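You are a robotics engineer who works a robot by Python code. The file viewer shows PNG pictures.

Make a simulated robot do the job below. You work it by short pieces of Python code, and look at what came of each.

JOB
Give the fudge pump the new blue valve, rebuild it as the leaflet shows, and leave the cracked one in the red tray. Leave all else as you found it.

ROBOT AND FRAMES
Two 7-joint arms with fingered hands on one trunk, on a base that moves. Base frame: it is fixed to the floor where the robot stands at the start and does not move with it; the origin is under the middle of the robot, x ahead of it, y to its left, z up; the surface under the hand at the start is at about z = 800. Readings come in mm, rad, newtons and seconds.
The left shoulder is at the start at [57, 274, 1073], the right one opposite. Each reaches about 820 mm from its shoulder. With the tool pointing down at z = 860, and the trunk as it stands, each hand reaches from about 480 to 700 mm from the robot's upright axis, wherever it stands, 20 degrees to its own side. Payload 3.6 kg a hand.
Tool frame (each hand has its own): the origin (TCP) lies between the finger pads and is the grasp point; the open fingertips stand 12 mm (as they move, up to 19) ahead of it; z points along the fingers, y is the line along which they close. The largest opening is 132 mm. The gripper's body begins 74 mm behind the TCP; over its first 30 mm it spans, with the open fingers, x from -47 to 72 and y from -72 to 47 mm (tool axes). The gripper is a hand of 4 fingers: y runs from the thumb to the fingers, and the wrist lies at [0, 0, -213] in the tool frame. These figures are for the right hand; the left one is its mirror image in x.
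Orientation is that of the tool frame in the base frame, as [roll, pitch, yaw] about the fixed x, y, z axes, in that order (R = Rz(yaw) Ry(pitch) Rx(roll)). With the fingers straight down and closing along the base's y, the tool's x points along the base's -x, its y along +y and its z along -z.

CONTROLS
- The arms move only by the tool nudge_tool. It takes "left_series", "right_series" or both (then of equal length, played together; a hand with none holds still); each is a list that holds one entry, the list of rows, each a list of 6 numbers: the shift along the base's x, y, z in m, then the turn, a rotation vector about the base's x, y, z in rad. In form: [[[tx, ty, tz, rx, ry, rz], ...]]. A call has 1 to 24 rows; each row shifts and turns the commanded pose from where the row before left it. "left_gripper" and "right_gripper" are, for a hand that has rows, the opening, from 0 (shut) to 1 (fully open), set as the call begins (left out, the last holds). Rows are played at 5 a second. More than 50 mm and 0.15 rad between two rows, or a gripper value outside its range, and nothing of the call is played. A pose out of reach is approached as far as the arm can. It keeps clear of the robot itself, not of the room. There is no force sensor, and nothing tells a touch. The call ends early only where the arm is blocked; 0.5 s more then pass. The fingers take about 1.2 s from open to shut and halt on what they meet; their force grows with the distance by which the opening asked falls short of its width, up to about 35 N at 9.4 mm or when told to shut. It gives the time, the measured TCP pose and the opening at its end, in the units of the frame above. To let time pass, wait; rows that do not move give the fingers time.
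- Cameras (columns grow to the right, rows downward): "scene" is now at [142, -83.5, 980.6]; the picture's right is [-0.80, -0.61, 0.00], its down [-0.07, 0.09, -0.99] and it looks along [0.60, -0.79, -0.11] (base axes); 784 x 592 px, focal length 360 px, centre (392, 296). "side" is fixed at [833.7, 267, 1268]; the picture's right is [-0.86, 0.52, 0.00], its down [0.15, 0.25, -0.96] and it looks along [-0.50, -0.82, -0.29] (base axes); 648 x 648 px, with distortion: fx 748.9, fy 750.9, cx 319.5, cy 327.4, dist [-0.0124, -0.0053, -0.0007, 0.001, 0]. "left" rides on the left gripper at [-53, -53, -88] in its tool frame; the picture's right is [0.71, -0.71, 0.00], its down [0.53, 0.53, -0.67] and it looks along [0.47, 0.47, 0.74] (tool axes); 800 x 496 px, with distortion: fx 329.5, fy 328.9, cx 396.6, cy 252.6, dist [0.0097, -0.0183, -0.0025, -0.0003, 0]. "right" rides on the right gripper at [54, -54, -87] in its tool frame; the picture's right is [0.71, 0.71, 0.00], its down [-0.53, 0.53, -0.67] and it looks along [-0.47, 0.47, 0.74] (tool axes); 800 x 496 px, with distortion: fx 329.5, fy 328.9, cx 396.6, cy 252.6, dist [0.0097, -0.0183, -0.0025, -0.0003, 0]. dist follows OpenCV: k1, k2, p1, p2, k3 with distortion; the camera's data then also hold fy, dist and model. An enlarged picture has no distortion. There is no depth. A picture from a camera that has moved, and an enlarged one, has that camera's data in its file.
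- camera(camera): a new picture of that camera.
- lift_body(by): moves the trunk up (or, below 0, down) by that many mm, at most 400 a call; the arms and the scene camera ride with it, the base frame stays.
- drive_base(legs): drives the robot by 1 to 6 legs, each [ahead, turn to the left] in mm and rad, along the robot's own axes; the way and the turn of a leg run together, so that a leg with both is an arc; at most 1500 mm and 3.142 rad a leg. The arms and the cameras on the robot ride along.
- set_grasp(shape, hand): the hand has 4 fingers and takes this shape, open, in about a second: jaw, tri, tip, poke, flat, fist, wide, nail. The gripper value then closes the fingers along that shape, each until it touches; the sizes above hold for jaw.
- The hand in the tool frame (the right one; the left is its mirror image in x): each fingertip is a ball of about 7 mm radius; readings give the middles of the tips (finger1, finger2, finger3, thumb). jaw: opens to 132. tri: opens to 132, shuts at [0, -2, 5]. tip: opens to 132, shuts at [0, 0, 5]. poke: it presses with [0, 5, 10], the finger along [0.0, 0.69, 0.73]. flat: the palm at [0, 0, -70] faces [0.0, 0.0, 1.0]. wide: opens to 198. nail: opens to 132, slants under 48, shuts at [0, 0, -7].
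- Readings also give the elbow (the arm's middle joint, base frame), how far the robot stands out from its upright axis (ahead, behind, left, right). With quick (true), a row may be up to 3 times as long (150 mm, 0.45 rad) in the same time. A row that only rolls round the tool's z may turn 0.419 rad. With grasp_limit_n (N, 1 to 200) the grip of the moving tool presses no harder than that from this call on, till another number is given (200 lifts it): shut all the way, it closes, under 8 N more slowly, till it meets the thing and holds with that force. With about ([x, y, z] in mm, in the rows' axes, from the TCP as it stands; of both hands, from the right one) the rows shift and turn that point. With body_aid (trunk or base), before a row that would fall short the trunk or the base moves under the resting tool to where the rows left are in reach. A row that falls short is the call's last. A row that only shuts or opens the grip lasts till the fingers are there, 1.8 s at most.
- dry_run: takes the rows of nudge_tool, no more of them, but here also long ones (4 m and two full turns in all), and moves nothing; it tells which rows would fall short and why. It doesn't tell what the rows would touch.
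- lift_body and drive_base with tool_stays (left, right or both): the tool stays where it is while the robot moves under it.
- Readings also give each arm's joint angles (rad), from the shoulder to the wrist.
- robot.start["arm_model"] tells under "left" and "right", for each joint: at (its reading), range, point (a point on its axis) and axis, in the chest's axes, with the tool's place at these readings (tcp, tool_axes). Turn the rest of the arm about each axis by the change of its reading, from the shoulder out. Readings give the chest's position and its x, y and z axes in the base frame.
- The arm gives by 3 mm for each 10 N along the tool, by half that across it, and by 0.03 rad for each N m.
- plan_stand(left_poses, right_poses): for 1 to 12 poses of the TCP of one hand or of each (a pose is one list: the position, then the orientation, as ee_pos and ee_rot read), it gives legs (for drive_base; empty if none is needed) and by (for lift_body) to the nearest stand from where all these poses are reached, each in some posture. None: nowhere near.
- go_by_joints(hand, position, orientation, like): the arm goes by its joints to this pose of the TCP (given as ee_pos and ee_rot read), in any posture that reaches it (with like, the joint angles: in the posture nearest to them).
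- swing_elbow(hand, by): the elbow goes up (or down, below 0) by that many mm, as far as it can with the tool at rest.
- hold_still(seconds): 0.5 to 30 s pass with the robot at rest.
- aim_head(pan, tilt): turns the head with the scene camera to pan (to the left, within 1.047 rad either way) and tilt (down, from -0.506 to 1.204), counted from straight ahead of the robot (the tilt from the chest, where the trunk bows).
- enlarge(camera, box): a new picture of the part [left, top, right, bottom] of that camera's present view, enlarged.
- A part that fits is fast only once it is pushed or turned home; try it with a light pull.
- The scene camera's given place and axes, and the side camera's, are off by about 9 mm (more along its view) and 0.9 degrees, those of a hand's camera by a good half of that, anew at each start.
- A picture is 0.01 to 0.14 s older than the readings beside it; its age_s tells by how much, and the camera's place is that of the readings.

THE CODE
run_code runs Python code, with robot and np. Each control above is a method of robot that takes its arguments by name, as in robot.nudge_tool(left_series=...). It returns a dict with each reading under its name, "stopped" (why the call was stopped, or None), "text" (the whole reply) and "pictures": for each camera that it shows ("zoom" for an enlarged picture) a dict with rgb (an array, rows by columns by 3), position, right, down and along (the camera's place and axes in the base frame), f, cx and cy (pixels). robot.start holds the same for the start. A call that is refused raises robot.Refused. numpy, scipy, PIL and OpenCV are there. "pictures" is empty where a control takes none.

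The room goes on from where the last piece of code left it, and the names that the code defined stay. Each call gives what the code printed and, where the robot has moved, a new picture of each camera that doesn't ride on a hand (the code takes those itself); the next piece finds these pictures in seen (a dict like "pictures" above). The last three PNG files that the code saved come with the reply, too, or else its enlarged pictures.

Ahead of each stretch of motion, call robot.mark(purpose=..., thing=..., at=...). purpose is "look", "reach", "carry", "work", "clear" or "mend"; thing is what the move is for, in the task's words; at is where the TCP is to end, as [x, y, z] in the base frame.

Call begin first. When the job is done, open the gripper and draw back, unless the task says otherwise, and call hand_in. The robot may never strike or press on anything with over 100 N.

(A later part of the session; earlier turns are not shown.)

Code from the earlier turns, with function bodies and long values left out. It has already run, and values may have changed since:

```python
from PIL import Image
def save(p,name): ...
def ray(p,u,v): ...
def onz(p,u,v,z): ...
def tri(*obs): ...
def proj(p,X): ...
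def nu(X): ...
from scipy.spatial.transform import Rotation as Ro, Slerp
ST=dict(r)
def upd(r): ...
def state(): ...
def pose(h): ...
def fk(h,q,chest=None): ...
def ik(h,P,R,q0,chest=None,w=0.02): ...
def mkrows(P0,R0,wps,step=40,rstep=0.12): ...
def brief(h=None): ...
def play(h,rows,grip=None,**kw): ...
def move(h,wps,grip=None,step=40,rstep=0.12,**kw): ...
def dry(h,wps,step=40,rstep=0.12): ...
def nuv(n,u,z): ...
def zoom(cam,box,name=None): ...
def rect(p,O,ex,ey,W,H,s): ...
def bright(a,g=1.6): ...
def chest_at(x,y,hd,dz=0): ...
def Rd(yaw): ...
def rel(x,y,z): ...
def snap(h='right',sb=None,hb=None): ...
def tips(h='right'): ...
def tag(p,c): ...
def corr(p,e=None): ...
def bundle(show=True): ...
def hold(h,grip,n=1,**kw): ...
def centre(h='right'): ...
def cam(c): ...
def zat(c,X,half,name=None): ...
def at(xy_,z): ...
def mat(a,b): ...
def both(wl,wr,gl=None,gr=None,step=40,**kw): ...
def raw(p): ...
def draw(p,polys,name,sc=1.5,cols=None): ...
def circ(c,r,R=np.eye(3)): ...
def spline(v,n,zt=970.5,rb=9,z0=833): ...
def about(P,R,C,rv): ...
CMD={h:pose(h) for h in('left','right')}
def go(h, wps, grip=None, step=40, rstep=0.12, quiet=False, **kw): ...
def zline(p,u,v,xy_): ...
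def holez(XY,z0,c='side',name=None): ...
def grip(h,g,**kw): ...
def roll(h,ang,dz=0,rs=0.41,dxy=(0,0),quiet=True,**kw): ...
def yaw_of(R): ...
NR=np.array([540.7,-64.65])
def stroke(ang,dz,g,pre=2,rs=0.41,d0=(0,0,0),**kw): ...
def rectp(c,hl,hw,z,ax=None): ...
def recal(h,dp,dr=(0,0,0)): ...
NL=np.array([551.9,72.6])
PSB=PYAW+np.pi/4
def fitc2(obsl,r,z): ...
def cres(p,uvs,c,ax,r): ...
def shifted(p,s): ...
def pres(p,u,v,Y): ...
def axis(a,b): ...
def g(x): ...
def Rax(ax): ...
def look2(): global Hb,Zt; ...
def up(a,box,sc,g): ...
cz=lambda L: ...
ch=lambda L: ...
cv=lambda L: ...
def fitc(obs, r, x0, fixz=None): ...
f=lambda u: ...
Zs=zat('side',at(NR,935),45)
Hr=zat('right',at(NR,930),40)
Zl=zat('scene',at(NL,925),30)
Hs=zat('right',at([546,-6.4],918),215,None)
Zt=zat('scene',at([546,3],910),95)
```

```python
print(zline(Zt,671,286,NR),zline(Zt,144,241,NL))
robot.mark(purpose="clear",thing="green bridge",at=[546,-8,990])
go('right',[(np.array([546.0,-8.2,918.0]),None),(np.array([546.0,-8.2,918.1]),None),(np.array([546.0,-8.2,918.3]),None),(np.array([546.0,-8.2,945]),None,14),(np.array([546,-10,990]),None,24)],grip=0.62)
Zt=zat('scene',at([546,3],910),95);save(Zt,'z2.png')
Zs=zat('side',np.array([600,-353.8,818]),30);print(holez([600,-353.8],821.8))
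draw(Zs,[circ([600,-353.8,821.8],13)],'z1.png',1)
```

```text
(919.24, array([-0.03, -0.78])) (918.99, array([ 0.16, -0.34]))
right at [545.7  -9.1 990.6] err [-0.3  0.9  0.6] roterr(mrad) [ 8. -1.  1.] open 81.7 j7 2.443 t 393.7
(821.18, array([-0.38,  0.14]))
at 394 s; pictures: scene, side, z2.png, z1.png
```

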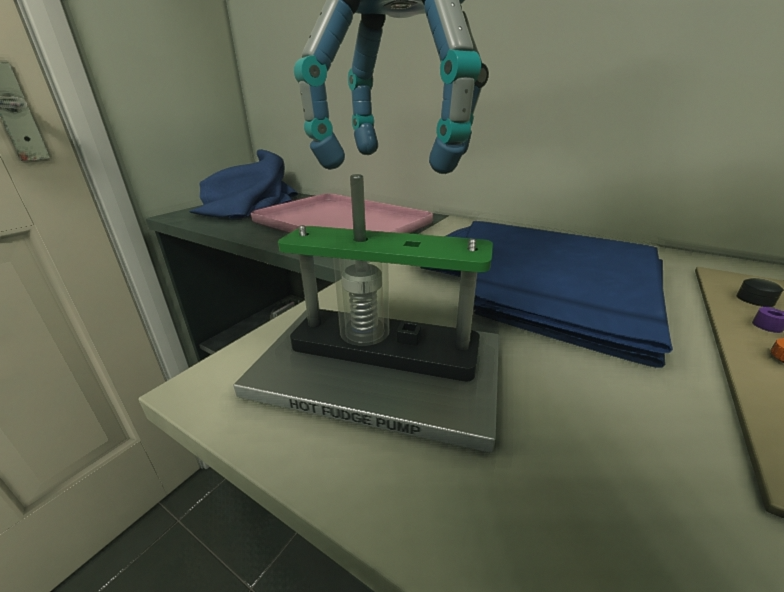

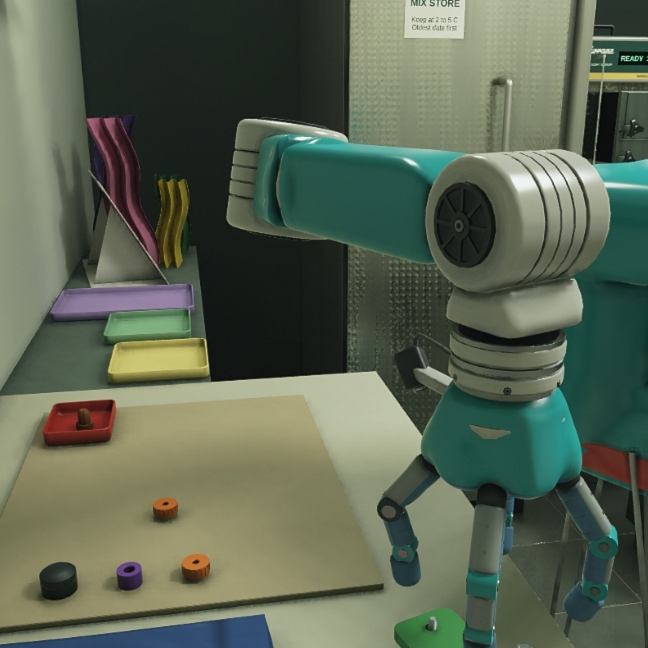

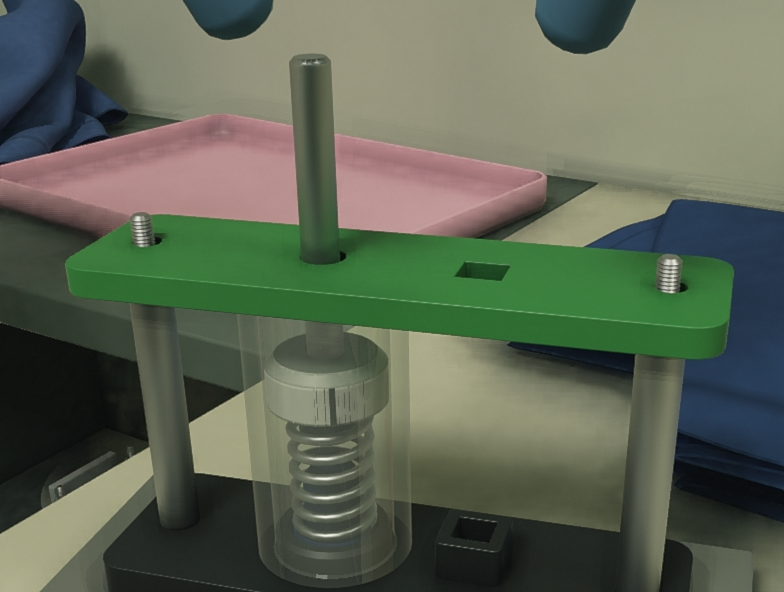

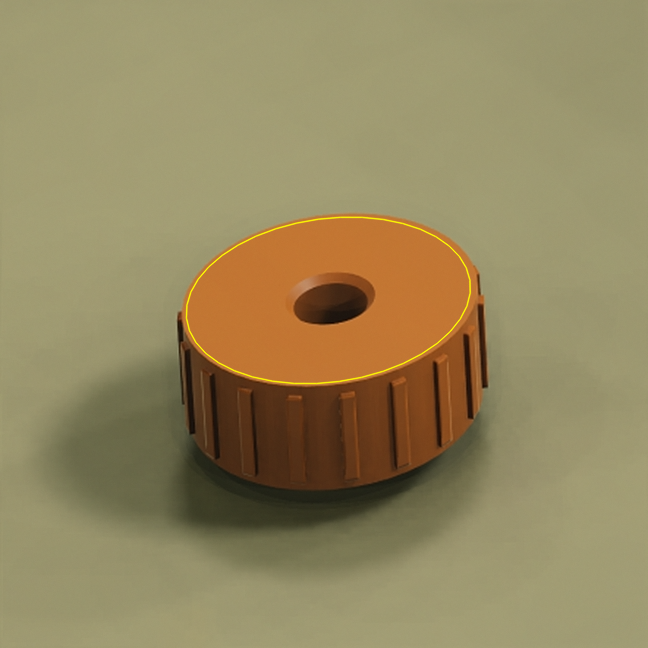

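```python
N1=np.array([599.9,-353.7])
robot.mark(purpose="reach",thing="right nut",at=[599.9,-353.7,822.5])
go('right',[(np.array([550,-60,994]),Rd(PSB+0.28)),(np.array([570,-180,975]),Rd(PSB+0.98)),(np.array([595,-325,905]),Rd(PSB+1.82)),(np.array([599.6,-351,872]),Rd(PSB+2.1)),(np.array([599.8,-354.3,846]),Rd(PSB+2.24))],grip=0.33,step=44,rstep=0.141)
print(centre())
Hs=zat('right',at(N1,821.8),70);draw(Hs,[circ(at(N1,821.8),13),[at(centre()[:2],821.8)]],'z0.png',1)
```

```text
right at [ 600.9 -354.7  847.2] err [ 1.1 -0.4  1.2] roterr(mrad) [3. 7. 5.] open 42.5 j7 -0.368 t 397.3
[ 600.5 -355.2  847.2]
at 397 s; pictures: scene, side, z0.png
```

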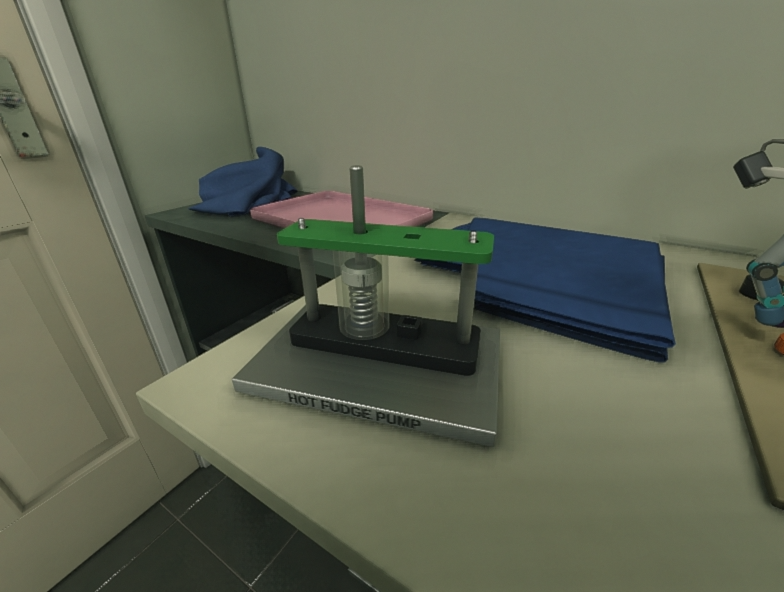

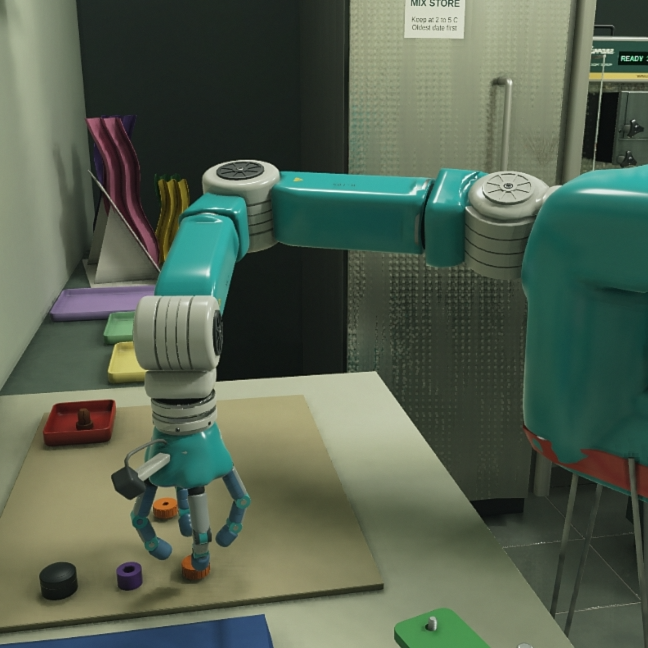

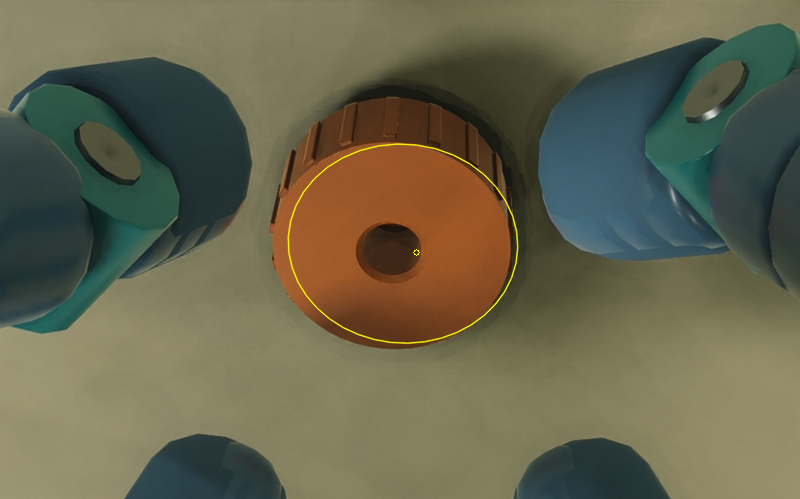

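```python
c=onz(Hs,390,253,821.8);print(c)
P,_=pose('right');d=c[:2]-P[:2];print(d)
go('right',[(at(CMD['right'][0][:2]+0.8*d,822.3),None,9)])
hold('right',0.0,grasp_limit_n=15)
Hs=zat('right',at(N1,821.8),70);P,R=pose('right');draw(Hs,[circ(at(P[:2],821.8),13),[at(P[:2],821.8)]],'z0.png',1)
Zs=zat('side',at(N1,820),35);save(Zs,'z1.png')
```

```text
[ 598.73 -352.77  821.8 ]
[-2.17  1.93]
right at [ 597.8 -351.   821.8] err [-0.3  1.8 -0.5] roterr(mrad) [ 4.  9. -0.] open 42.5 j7 -0.347 t 398.4
right pos [597.7, -351.1, 822.1] rot [-3.14, 0.008, -0.198] open 18.2 q [1.141, 1.326, -1.328, 1.906, -1.642, 1.269, -0.347]
 tips [[18.8, 0.0, 5.9], [0.8, 18.8, 5.8], [-16.1, -0.2, 6.3], [0.0, -14.9, 5.7]] centre [ 598.6 -353.3  822.1]
at 400 s; pictures: scene, side, z0.png, z1.png
```

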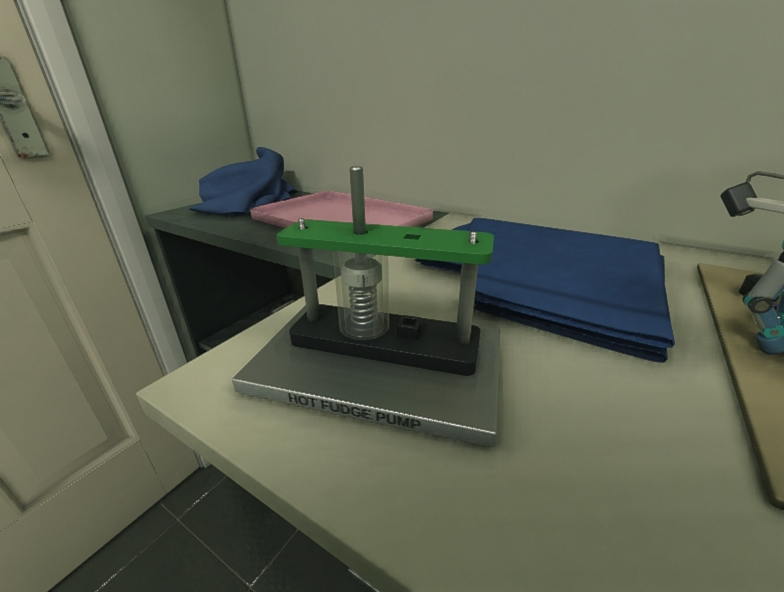

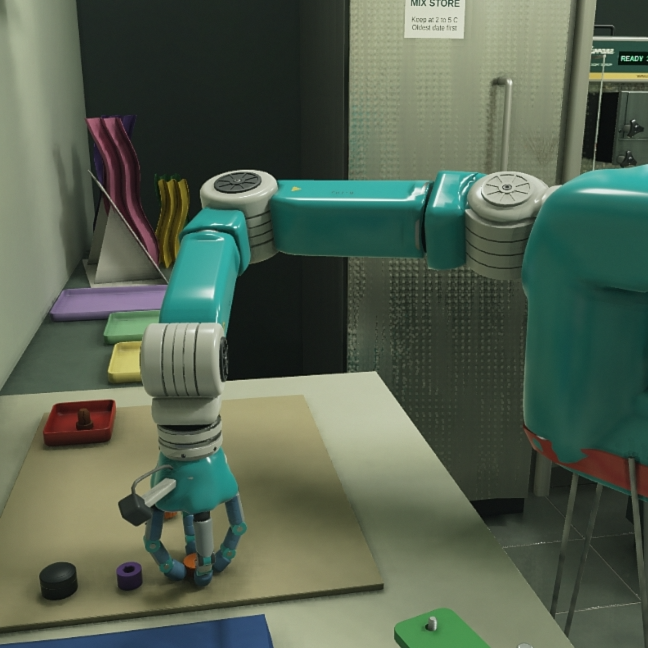

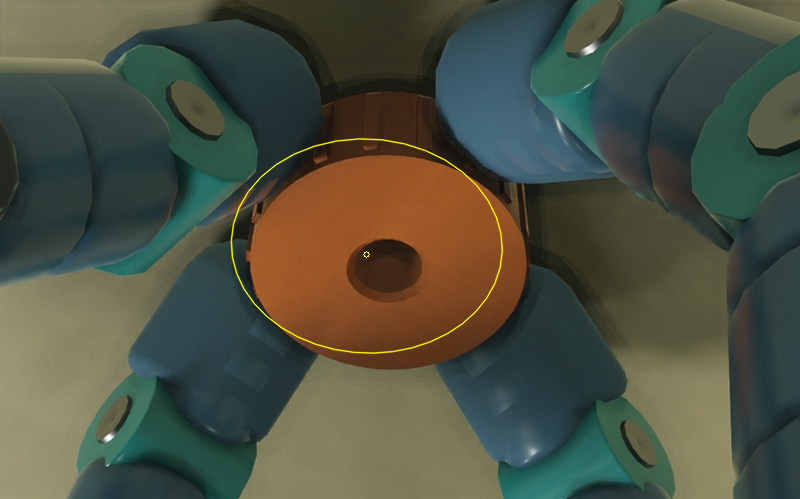

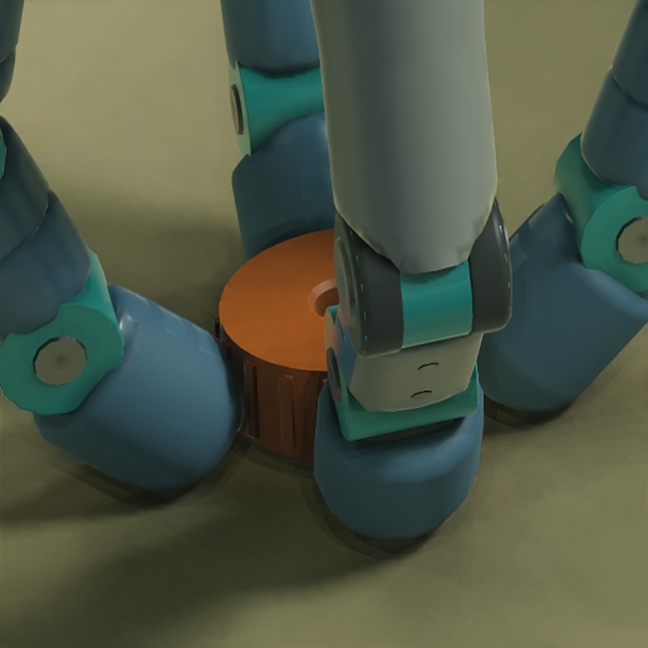

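```python
P,R=pose('right');cn=onz(Hs,385,270,821.8);off=R.T@(cn-P);print('offset in tool',off)
ps0=PSB+2.24;ps1=PSB+1.5*np.pi
o1=(Rd(ps1)@off)[:2];T=NR-o1-np.array([0,1.0]);print(T)
robot.mark(purpose="carry",thing="right nut",at=[float(T[0]),float(T[1]),938])
a=lambda f:Rd(ps0+f*(ps1-ps0))
P0=CMD['right'][0]
go('right',[(P0+[0,0,14],a(1/18)),(P0+[-3,15,60],a(4/18)),(np.array([575,-240,945]),a(9/18)),(np.array([552,-115,968]),a(14/18)),(at(T+[1,-8],964),a(16/18)),(at(T,955),a(17/18)),(at(T,944.5),a(1))],step=44,rstep=0.141)
print(centre())
Zt=zat('scene',at(NR,932),30);Zs=zat('side',at(NR,935),40);Hs=zat('right',at(NR,940),70)
draw(Zt,[[at(NR,918),at(NR,950)]],'z0.png',1);draw(Zs,[[at(NR,918),at(NR,950)]],'z1.png',1);draw(Hs,[[at(NR,918),at(NR,950)]],'z2.png',1)
```

```text
offset in tool [-0.13  2.67  0.3 ]
[538.58 -67.27]
right at [537.5 -65.2 943.5] err [-1.1  2.1 -1. ] roterr(mrad) [ 1. -5.  7.] open 17.5 j7 -2.215 t 403.8
[538.1 -63.  943.5]
at 404 s; pictures: scene, side, z0.png, z1.png, z2.png
```

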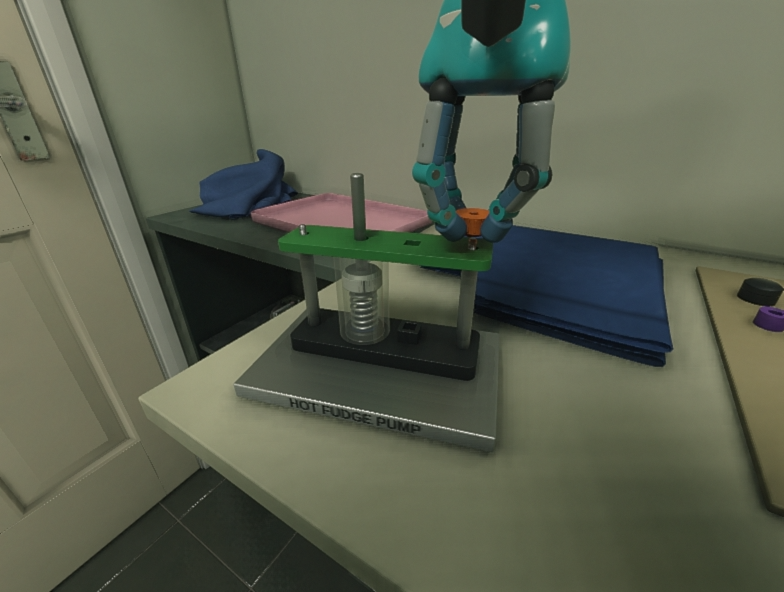

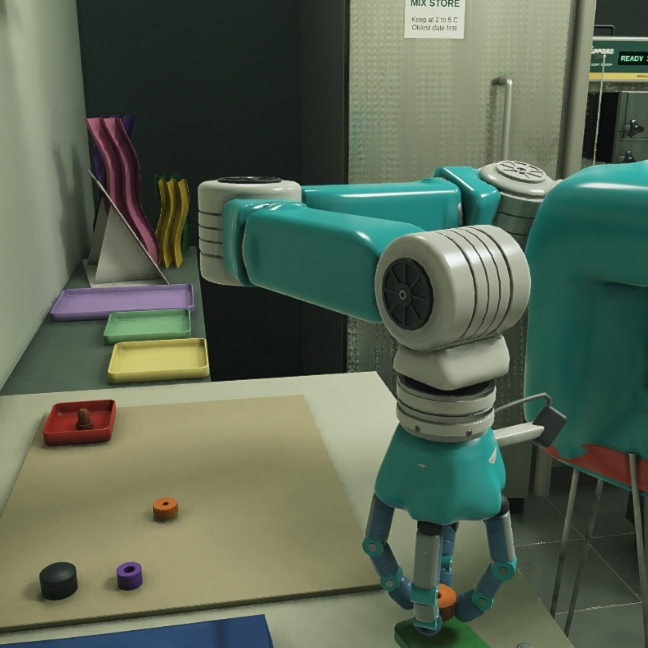

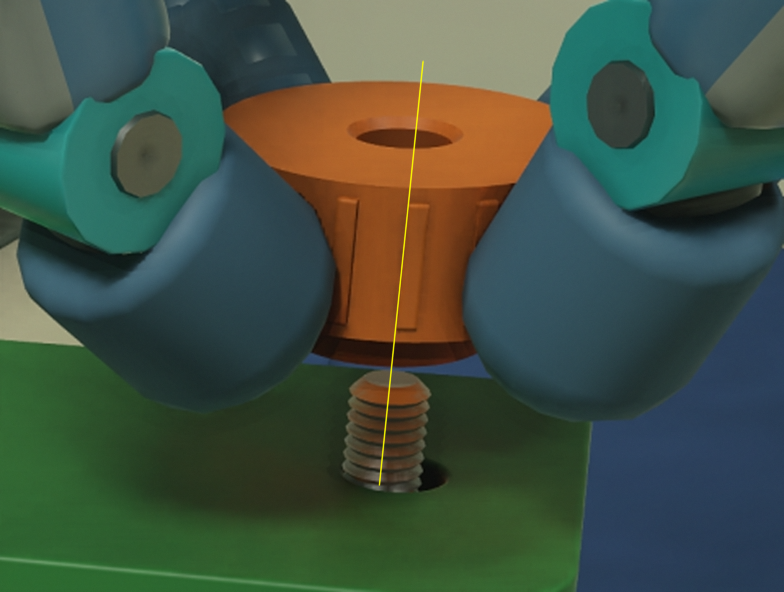

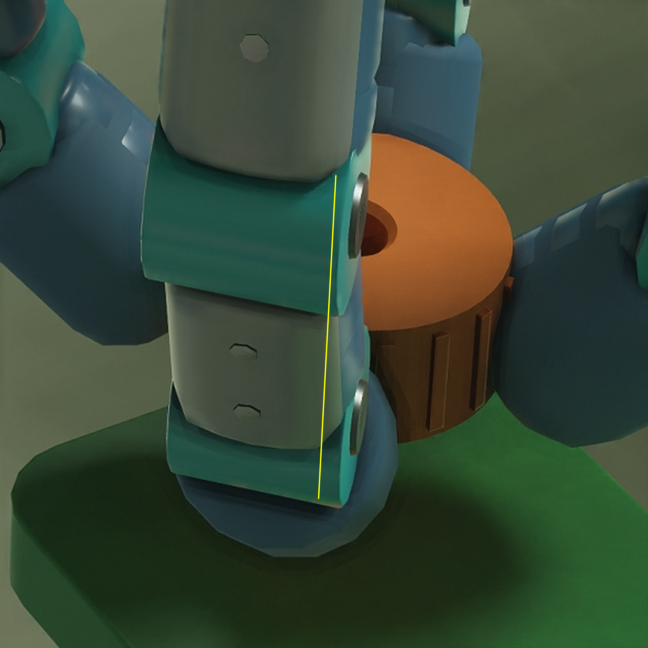

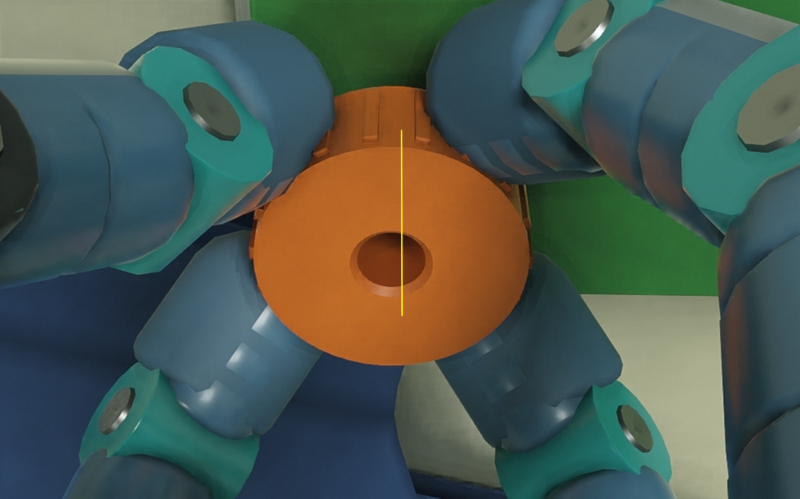

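```python
print(tri((Zt,405.5,133),(Hs,391,264)),tri((Zt,405.5,133),(Zs,345,227)),tri((Zt,405.5,133),(Hs,391,264),(Zs,345,227)))
print(zline(Zt,390.5,379,NR),NR)
print(fitc([(Zs,[(375,133),(450,157),(513,248),(480,304),(400,329)]),(Zt,[(225,122),(300,88),(400,81),(500,94),(440,187),(330,180)])],13.3,[539,-64,944]))
print(fitc([(Hs,[(254,255),(395,147),(529,255),(390,366)])],13.3,[539,-64,944],fixz=944.5))
```

```text
(array([538. , -64.7, 945.5]), [0.8, 0.8]) (array([539.9, -64. , 945. ]), [0.0, 0.0]) (array([539.2, -64.7, 944.7]), [0.9, 0.9, 0.3])
(926.35, array([-0.  , -0.05])) [540.7  -64.65]
(array([539.52, -64.01, 945.04]), array([2.3, 1.1, 2. , 3.7, 1. , 5. , 2.2, 4.9, 2.5, 0.6, 2.3]))
(array([538.93, -65.47]), array([0.4, 2.1, 0.2, 3.1]))
at 404 s; pictures: none, as the robot has not moved
```

```python
P0=CMD['right'][0]
go('right',[(P0+[0.8,-0.7,-1.0],None),(P0+[0.8,-0.7,-7.3],None,2.2)])
print(centre())
Zt=zat('scene',at(NR,932),30);Zs=zat('side',at(NR,935),40)
draw(Zt,[[at(NR,918),at(NR,950)],circ(at(NR,938),4.2)],'z0.png',1);draw(Zs,[[at(NR,918),at(NR,950)],circ(at(NR,938),4.2),circ(at(NR,938),13.3)],'z1.png',1)
```

```text
right at [538.8 -66.5 936. ] err [-0.6  1.5 -1.2] roterr(mrad) [ 1. -6.  1.] open 17.6 j7 -2.215 t 405.1
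[540.  -63.8 936. ]
at 405 s; pictures: scene, side, z0.png, z1.png
```

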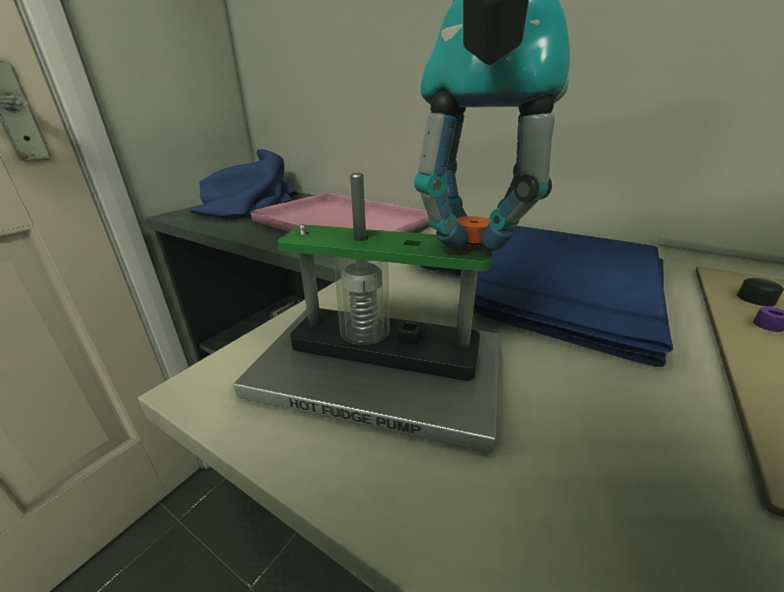

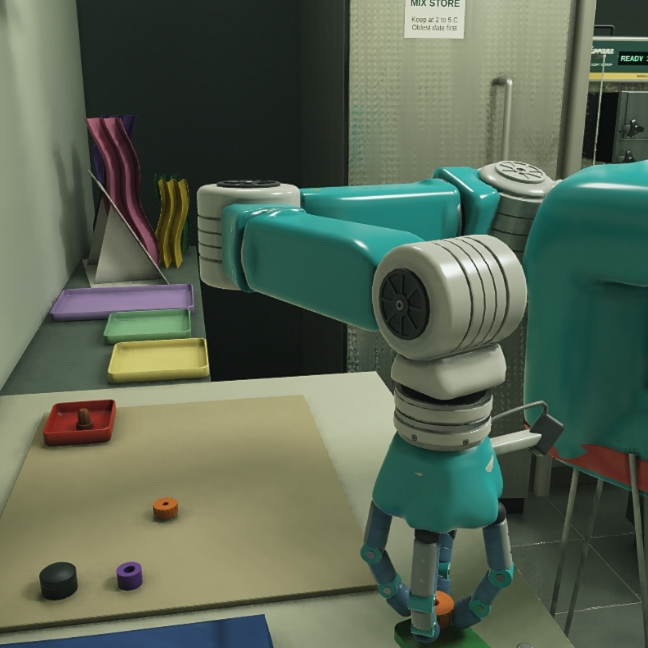

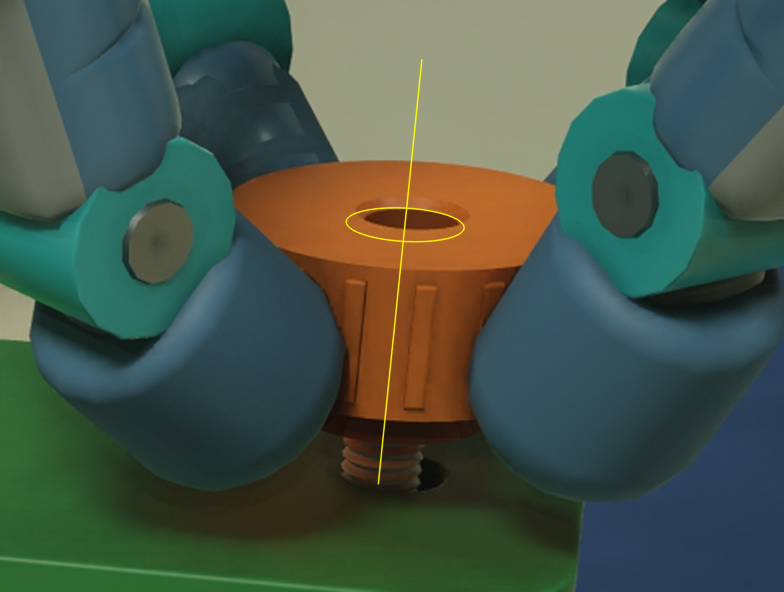

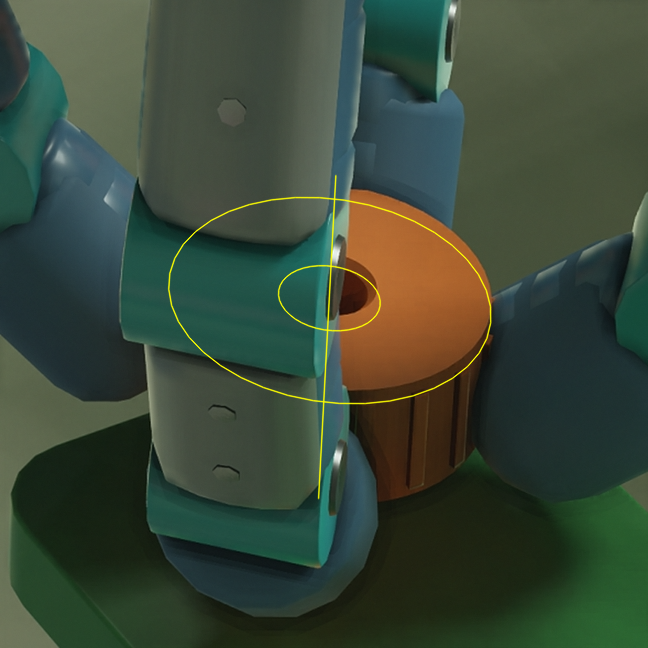

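```python
robot.mark(purpose="work",thing="right nut",at=[540.7,-64.65,936])
def rollabout(ang,dz,off,rs=0.41,dxy=(0,0),**kw):
    h='right';n=int(np.ceil(abs(ang)/rs));P0,R0=CMD[h];off=np.array([off[0],off[1],0.])
    rows=[[dxy[0]/n/1000,dxy[1]/n/1000,dz/n/1000,0.,0.,ang/n]]*n
    r=play(h,rows,about=[float(x) for x in off],**kw)
    Q=Ro.from_rotvec([0,0,ang]).as_matrix()
    CMD[h]=(P0+off-Q@off+[dxy[0],dxy[1],dz],Q@R0)
    if r['stopped']:CMD[h]=pose(h)
    P,R=pose(h)
    print(h,'at',P,'err',(P-CMD[h][0]).round(1),'roterr',(Ro.from_matrix(R@CMD[h][1].T).as_rotvec()*1000).round(0),'open',ST[h+'_opening'],'j7',ST[h+'_joint angles'][6],'t',ST['time'],'centre',centre())
    return r
try:
    rollabout(-(ps1-0.32),-1.2,(1.4,1.9),dxy=(0,0.3))
except robot.Refused as e:
    print('refused',e)
Zt=zat('scene',at(NR,932),30);Zs=zat('side',at(NR,935),40)
draw(Zt,[[at(NR,918),at(NR,950)],circ(at(NR,938),4.2)],'z0.png',1);draw(Zs,[[at(NR,918),at(NR,950)],circ(at(NR,938),4.2),circ(at(NR,938),13.3)],'z1.png',1)
```

```text
right at [541.6 -66.2 935.9] err [-0.4  1.6 -0.1] roterr [ 2. -4.  2.] open 17.1 j7 2.869 t 408.2 centre [540.  -63.9 935.9]
at 408 s; pictures: scene, side, z0.png, z1.png
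```

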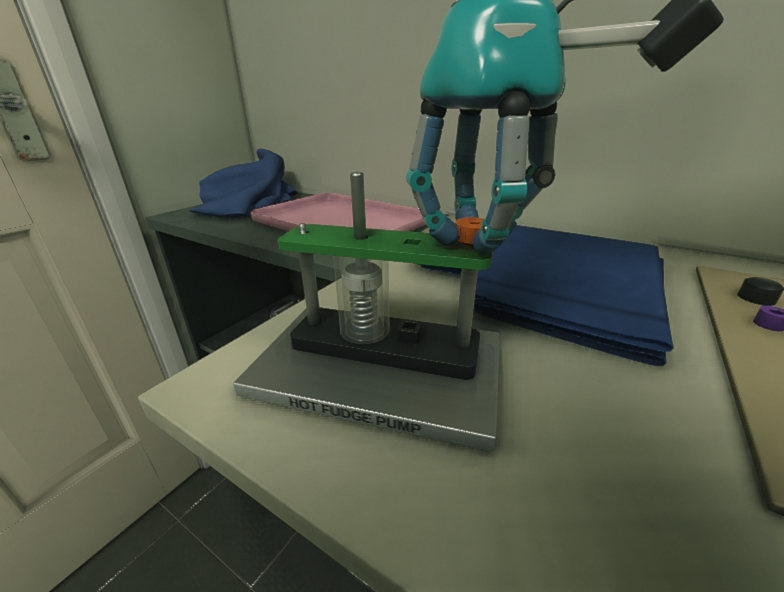

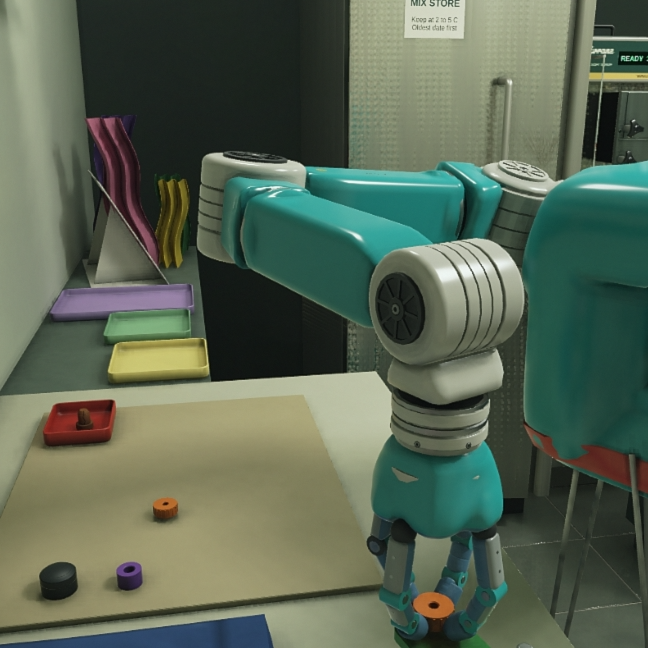

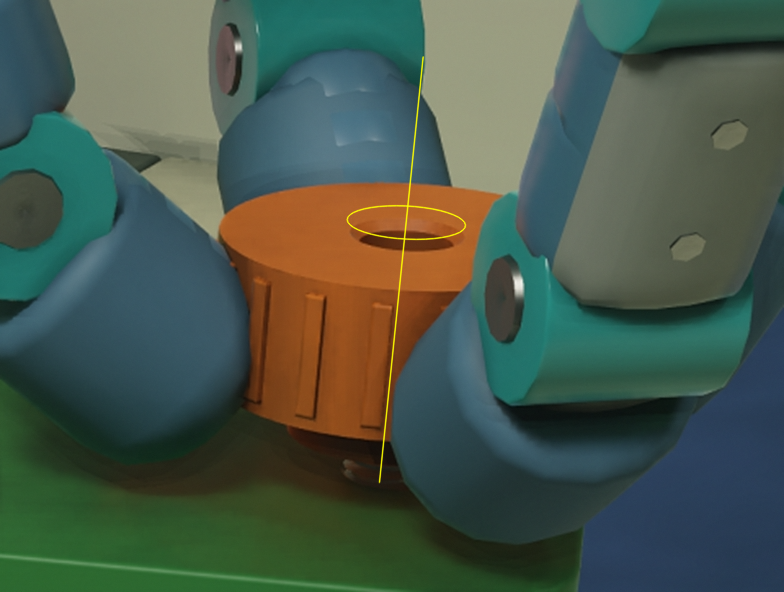

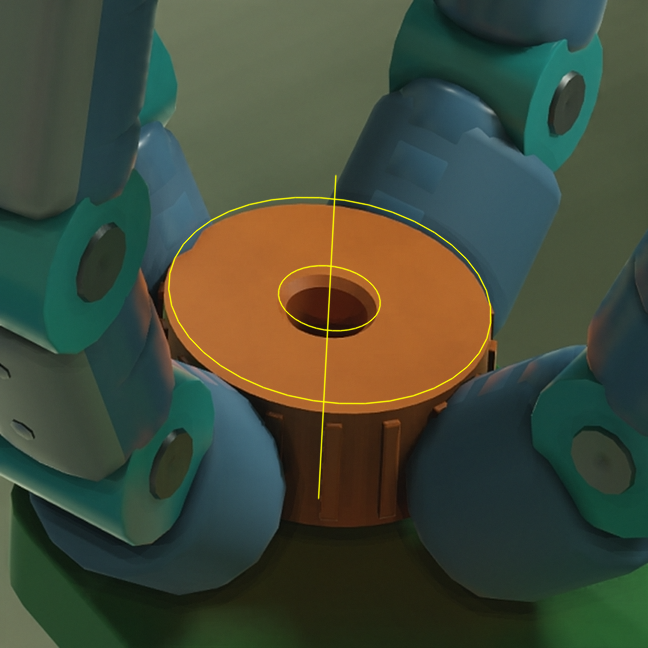

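```python
def gturn(g,ang,dz=0,dxy=(0,0),rs=0.41,**kw):
    h='right';n=int(np.ceil(abs(ang)/rs));P0,R0=CMD[h]
    rows=[[0.]*6]+[[dxy[0]/n/1000,dxy[1]/n/1000,dz/n/1000,0.,0.,ang/n]]*n
    r=play(h,[[float(x) for x in w] for w in rows],g,**kw)
    CMD[h]=(P0+[dxy[0],dxy[1],dz],Ro.from_rotvec([0,0,ang]).as_matrix()@R0)
    if r['stopped']:CMD[h]=pose(h)
    P,R=pose(h);ft=np.array(ST['right_fingertips'])
    print('at',P,'err',(P-CMD[h][0]).round(1),'rot',(Ro.from_matrix(R@CMD[h][1].T).as_rotvec()*1000).round(0),'open',ST[h+'_opening'],'j7',ST[h+'_joint angles'][6],'tips',ft[[0,1,2,3],[0,1,0,1]],'c',centre(),'t',ST['time'])
    return r
print('before',holez(NR,937))
P0=CMD['right'][0];tg=np.array([541.0,-66.0,937.6])
gturn(0.29,5.72,dz=tg[2]-P0[2],dxy=tg[:2]-P0[:2])
Zt=zat('scene',at(NR,932),30);draw(Zt,[[at(NR,918),at(NR,950)],circ(at(NR,937),4.2)],'z0.png',1)
print('free',holez(NR,937))
```

```text
before (936.65, array([-0.24,  0.22]))
at [539.9 -65.5 935.2] err [-1.1  0.5 -2.4] rot [-0.  2. -0.] open 38.3 j7 -2.843 tips [ 26.2  26.3 -26.3 -26. ] c [540.  -65.4 935.2] t 412.6
free (936.53, array([-0.09,  0.08]))
at 413 s; pictures: scene, side, z0.png
```

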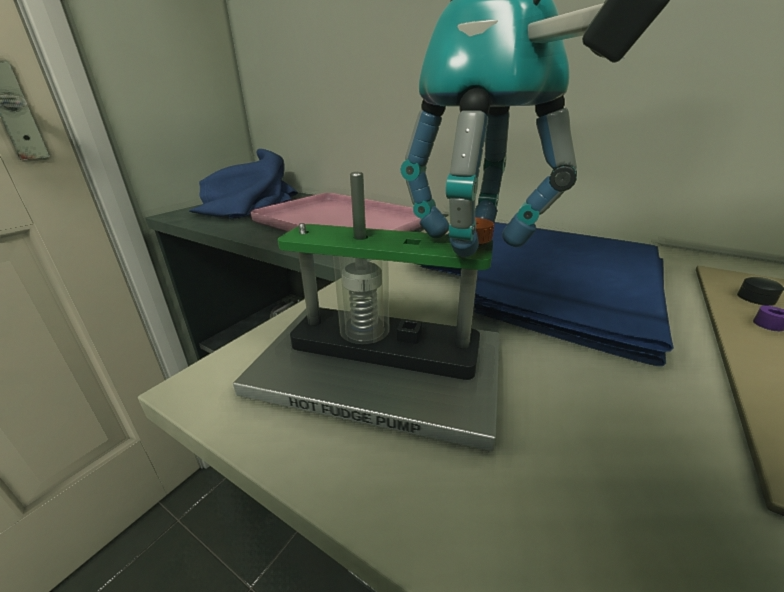

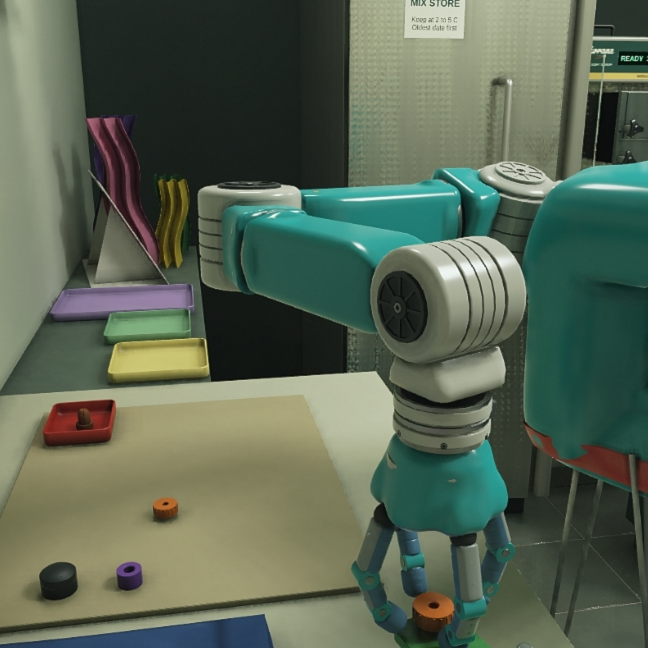

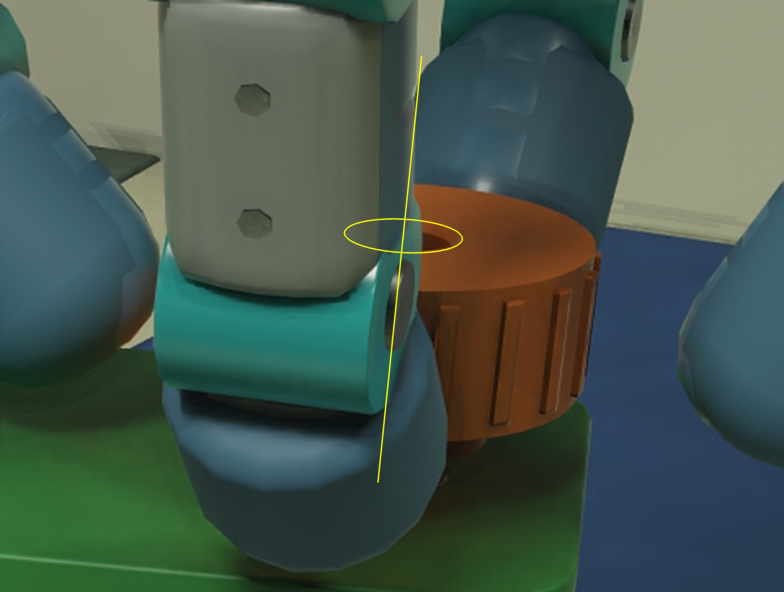

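```python
for k in range(2):
    gturn(0.0,-5.72,dz=-0.9,grasp_limit_n=15);print('  z',holez(NR,935.5))
    gturn(0.28,5.72,dz=0.0);print('  z',holez(NR,935.5))
Zt=zat('scene',at(NR,932),30);draw(Zt,[[at(NR,918),at(NR,950)],circ(at(NR,935),4.2)],'z0.png',1)
```

```text
at [540.7 -64.3 935.3] err [-0.3  1.7 -1.4] rot [ 3. -3.  3.] open 22.6 j7 2.875 tips [ 17.   16.8 -15.7 -15.5] c [539.9 -63.9 935.3] t 416.7
  z (935.71, array([-0.21,  0.19]))
at [540.8 -66.1 935. ] err [-0.2 -0.1 -1.7] rot [-1. -1.  8.] open 36.2 j7 -2.847 tips [ 24.5  24.7 -24.6 -25. ] c [540.8 -66.3 935. ] t 421.1
  z (935.63, array([-0.06,  0.05]))
at [541.4 -64.5 933.6] err [ 0.4  1.5 -2.2] rot [-3. -2.  3.] open 19.4 j7 2.875 tips [ 16.9  18.1 -16.  -15.2] c [540.5 -63.3 933.6] t 425.1
  z (934.87, array([-0.21,  0.19]))
at [541.1 -64.3 934. ] err [ 0.1  1.7 -1.8] rot [-0.  1.  7.] open 38.1 j7 -2.852 tips [ 24.8  25.  -25.4 -24.1] c [541.5 -63.9 934. ] t 429.4
  z (934.74, array([-0.06,  0.05]))
at 429 s; pictures: scene, side, z0.png
```

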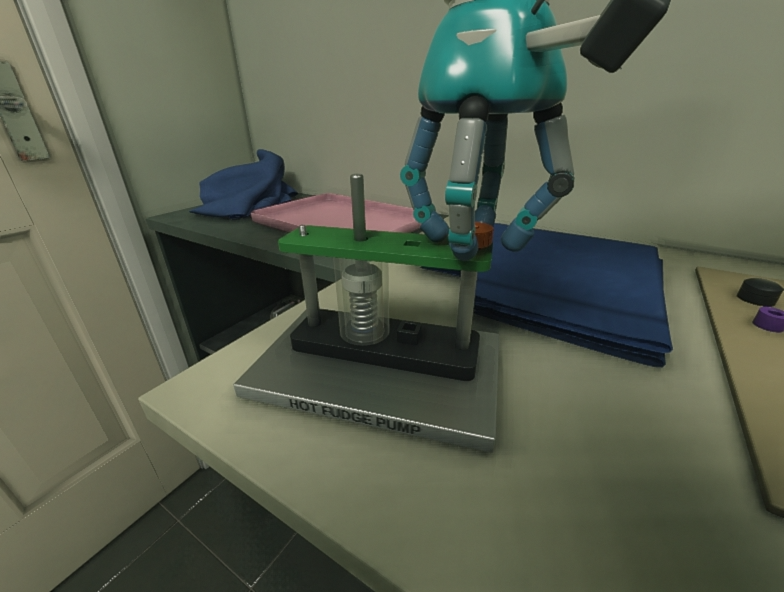

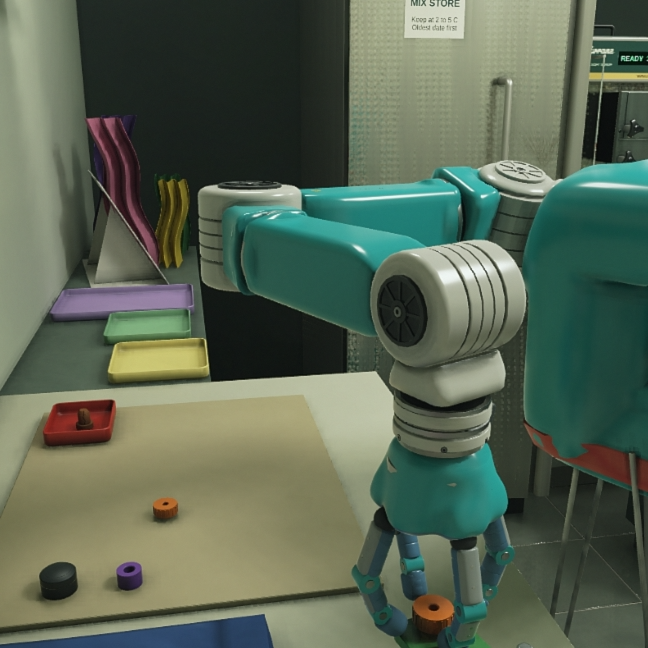

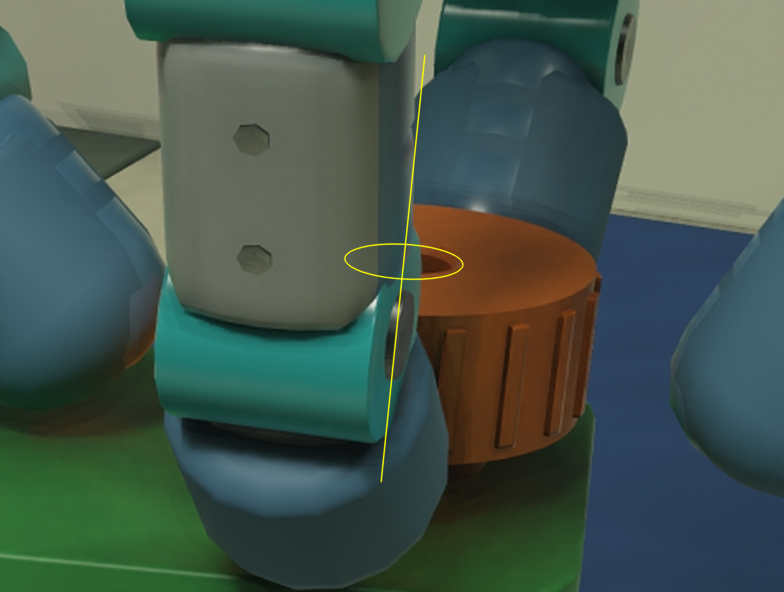

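```python
gturn(0.0,-5.72,dz=-0.4,grasp_limit_n=15);print('  z',holez(NR,934))
gturn(0.28,5.72,dz=0.2);print('  z',holez(NR,934))
Zt=zat('scene',at(NR,928),30);draw(Zt,[[at(NR,918),at(NR,950)],circ(at(NR,934),4.2)],'z0.png',1)
Hn0=zat('right',at(NR,932),55);save(Hn0,'z1.png')
```

```text
at [541.7 -64.5 932.1] err [ 0.7  1.5 -3.3] rot [ 3. -4. -0.] open 22.8 j7 2.878 tips [ 16.9  16.6 -17.  -16. ] c [541.7 -64.2 932.1] t 433.7
  z (933.92, array([-0.22,  0.19]))
at [540.  -64.8 933.2] err [-1.   1.2 -2.4] rot [ 1. -1.  4.] open 37.3 j7 -2.841 tips [ 24.5  25.7 -25.4 -24.8] c [540.5 -64.5 933.2] t 438.0
  z (933.85, array([-0.07,  0.06]))
at 438 s; pictures: scene, side, z0.png, z1.png
```

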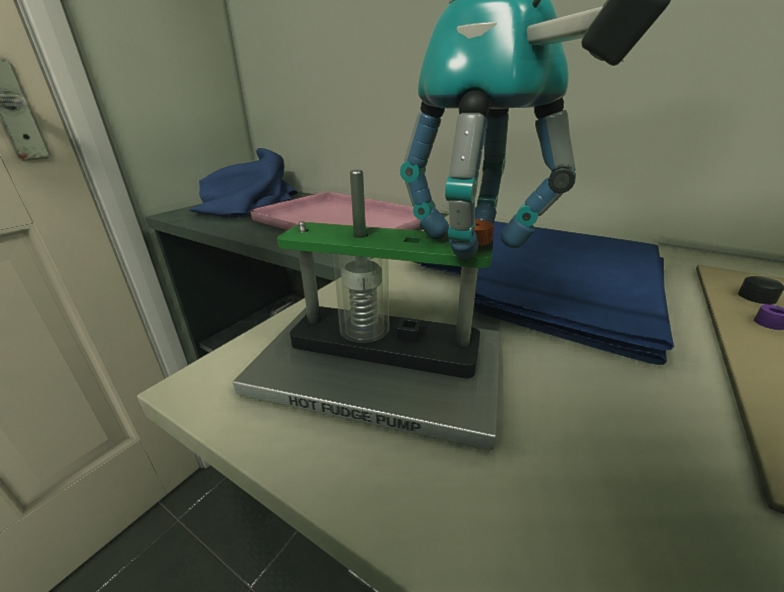

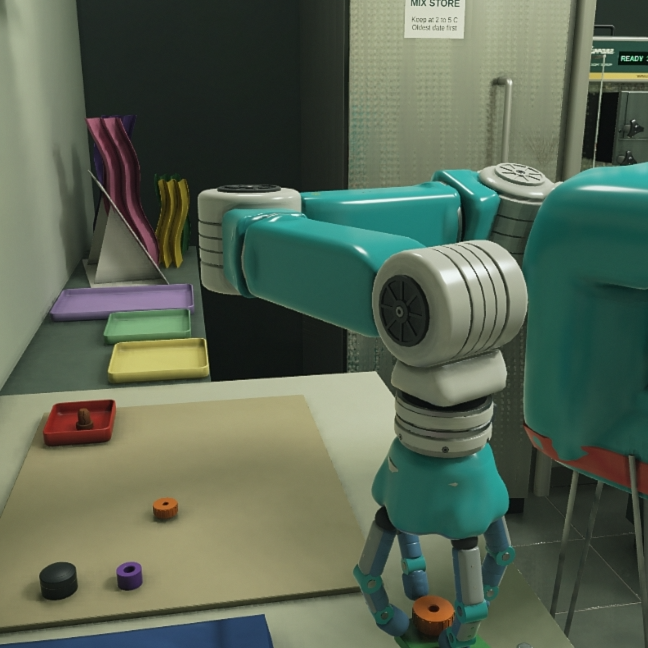

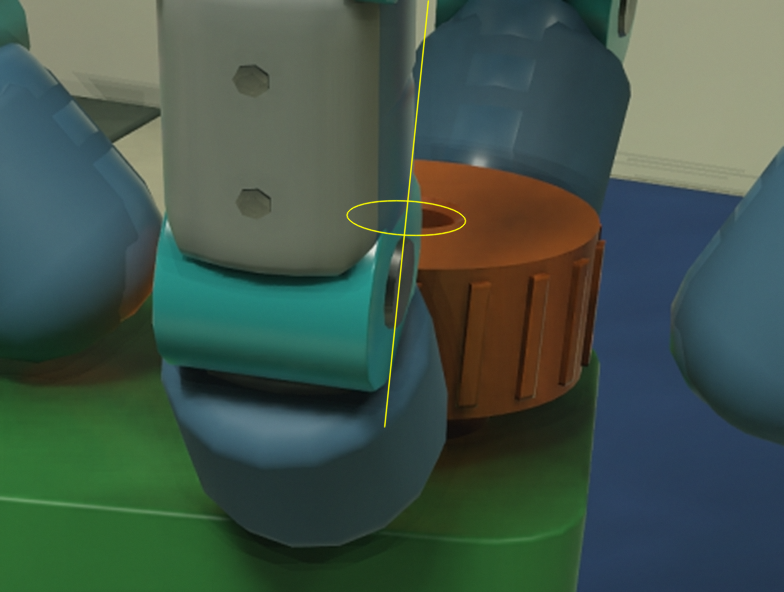

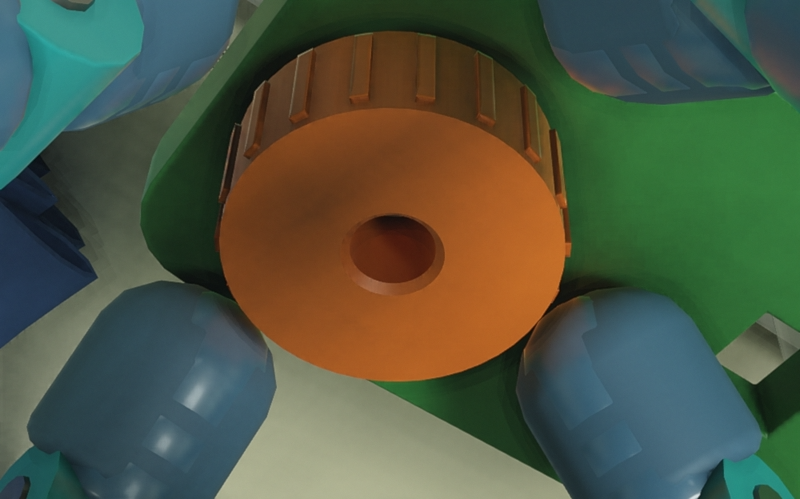

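```python
def nutshot(XY,name=None):
    P,R=pose('right');p=zat('right',P+R@np.array([0,0,3.]),50)
    if name:save(p,name)
    return p
gturn(0.0,-1.6,dz=0,grasp_limit_n=15);z1=holez(NR,934);print('  z',z1);A=nutshot(NR,'z0.png')
roll('right',-1.2);print('  z',holez(NR,934));B=nutshot(NR,'z1.png')
```

```text
at [540.1 -63.6 933. ] err [-0.9  2.4 -2.6] rot [-1.  5.  2.] open 20.4 j7 -1.244 tips [ 16.4  16.  -17.1 -15.9] c [540.1 -64.  933. ] t 440.4
  z (933.5, array([-0.05,  0.04]))
right at [541.7 -63.8 933.1] err [ 0.7  2.2 -2.5] roterr [-5.  5.  2.] open 20.0 j7 -0.047 t 441.4
  z (933.4, array([-0.08,  0.07]))
at 441 s; pictures: scene, side, z0.png, z1.png
```

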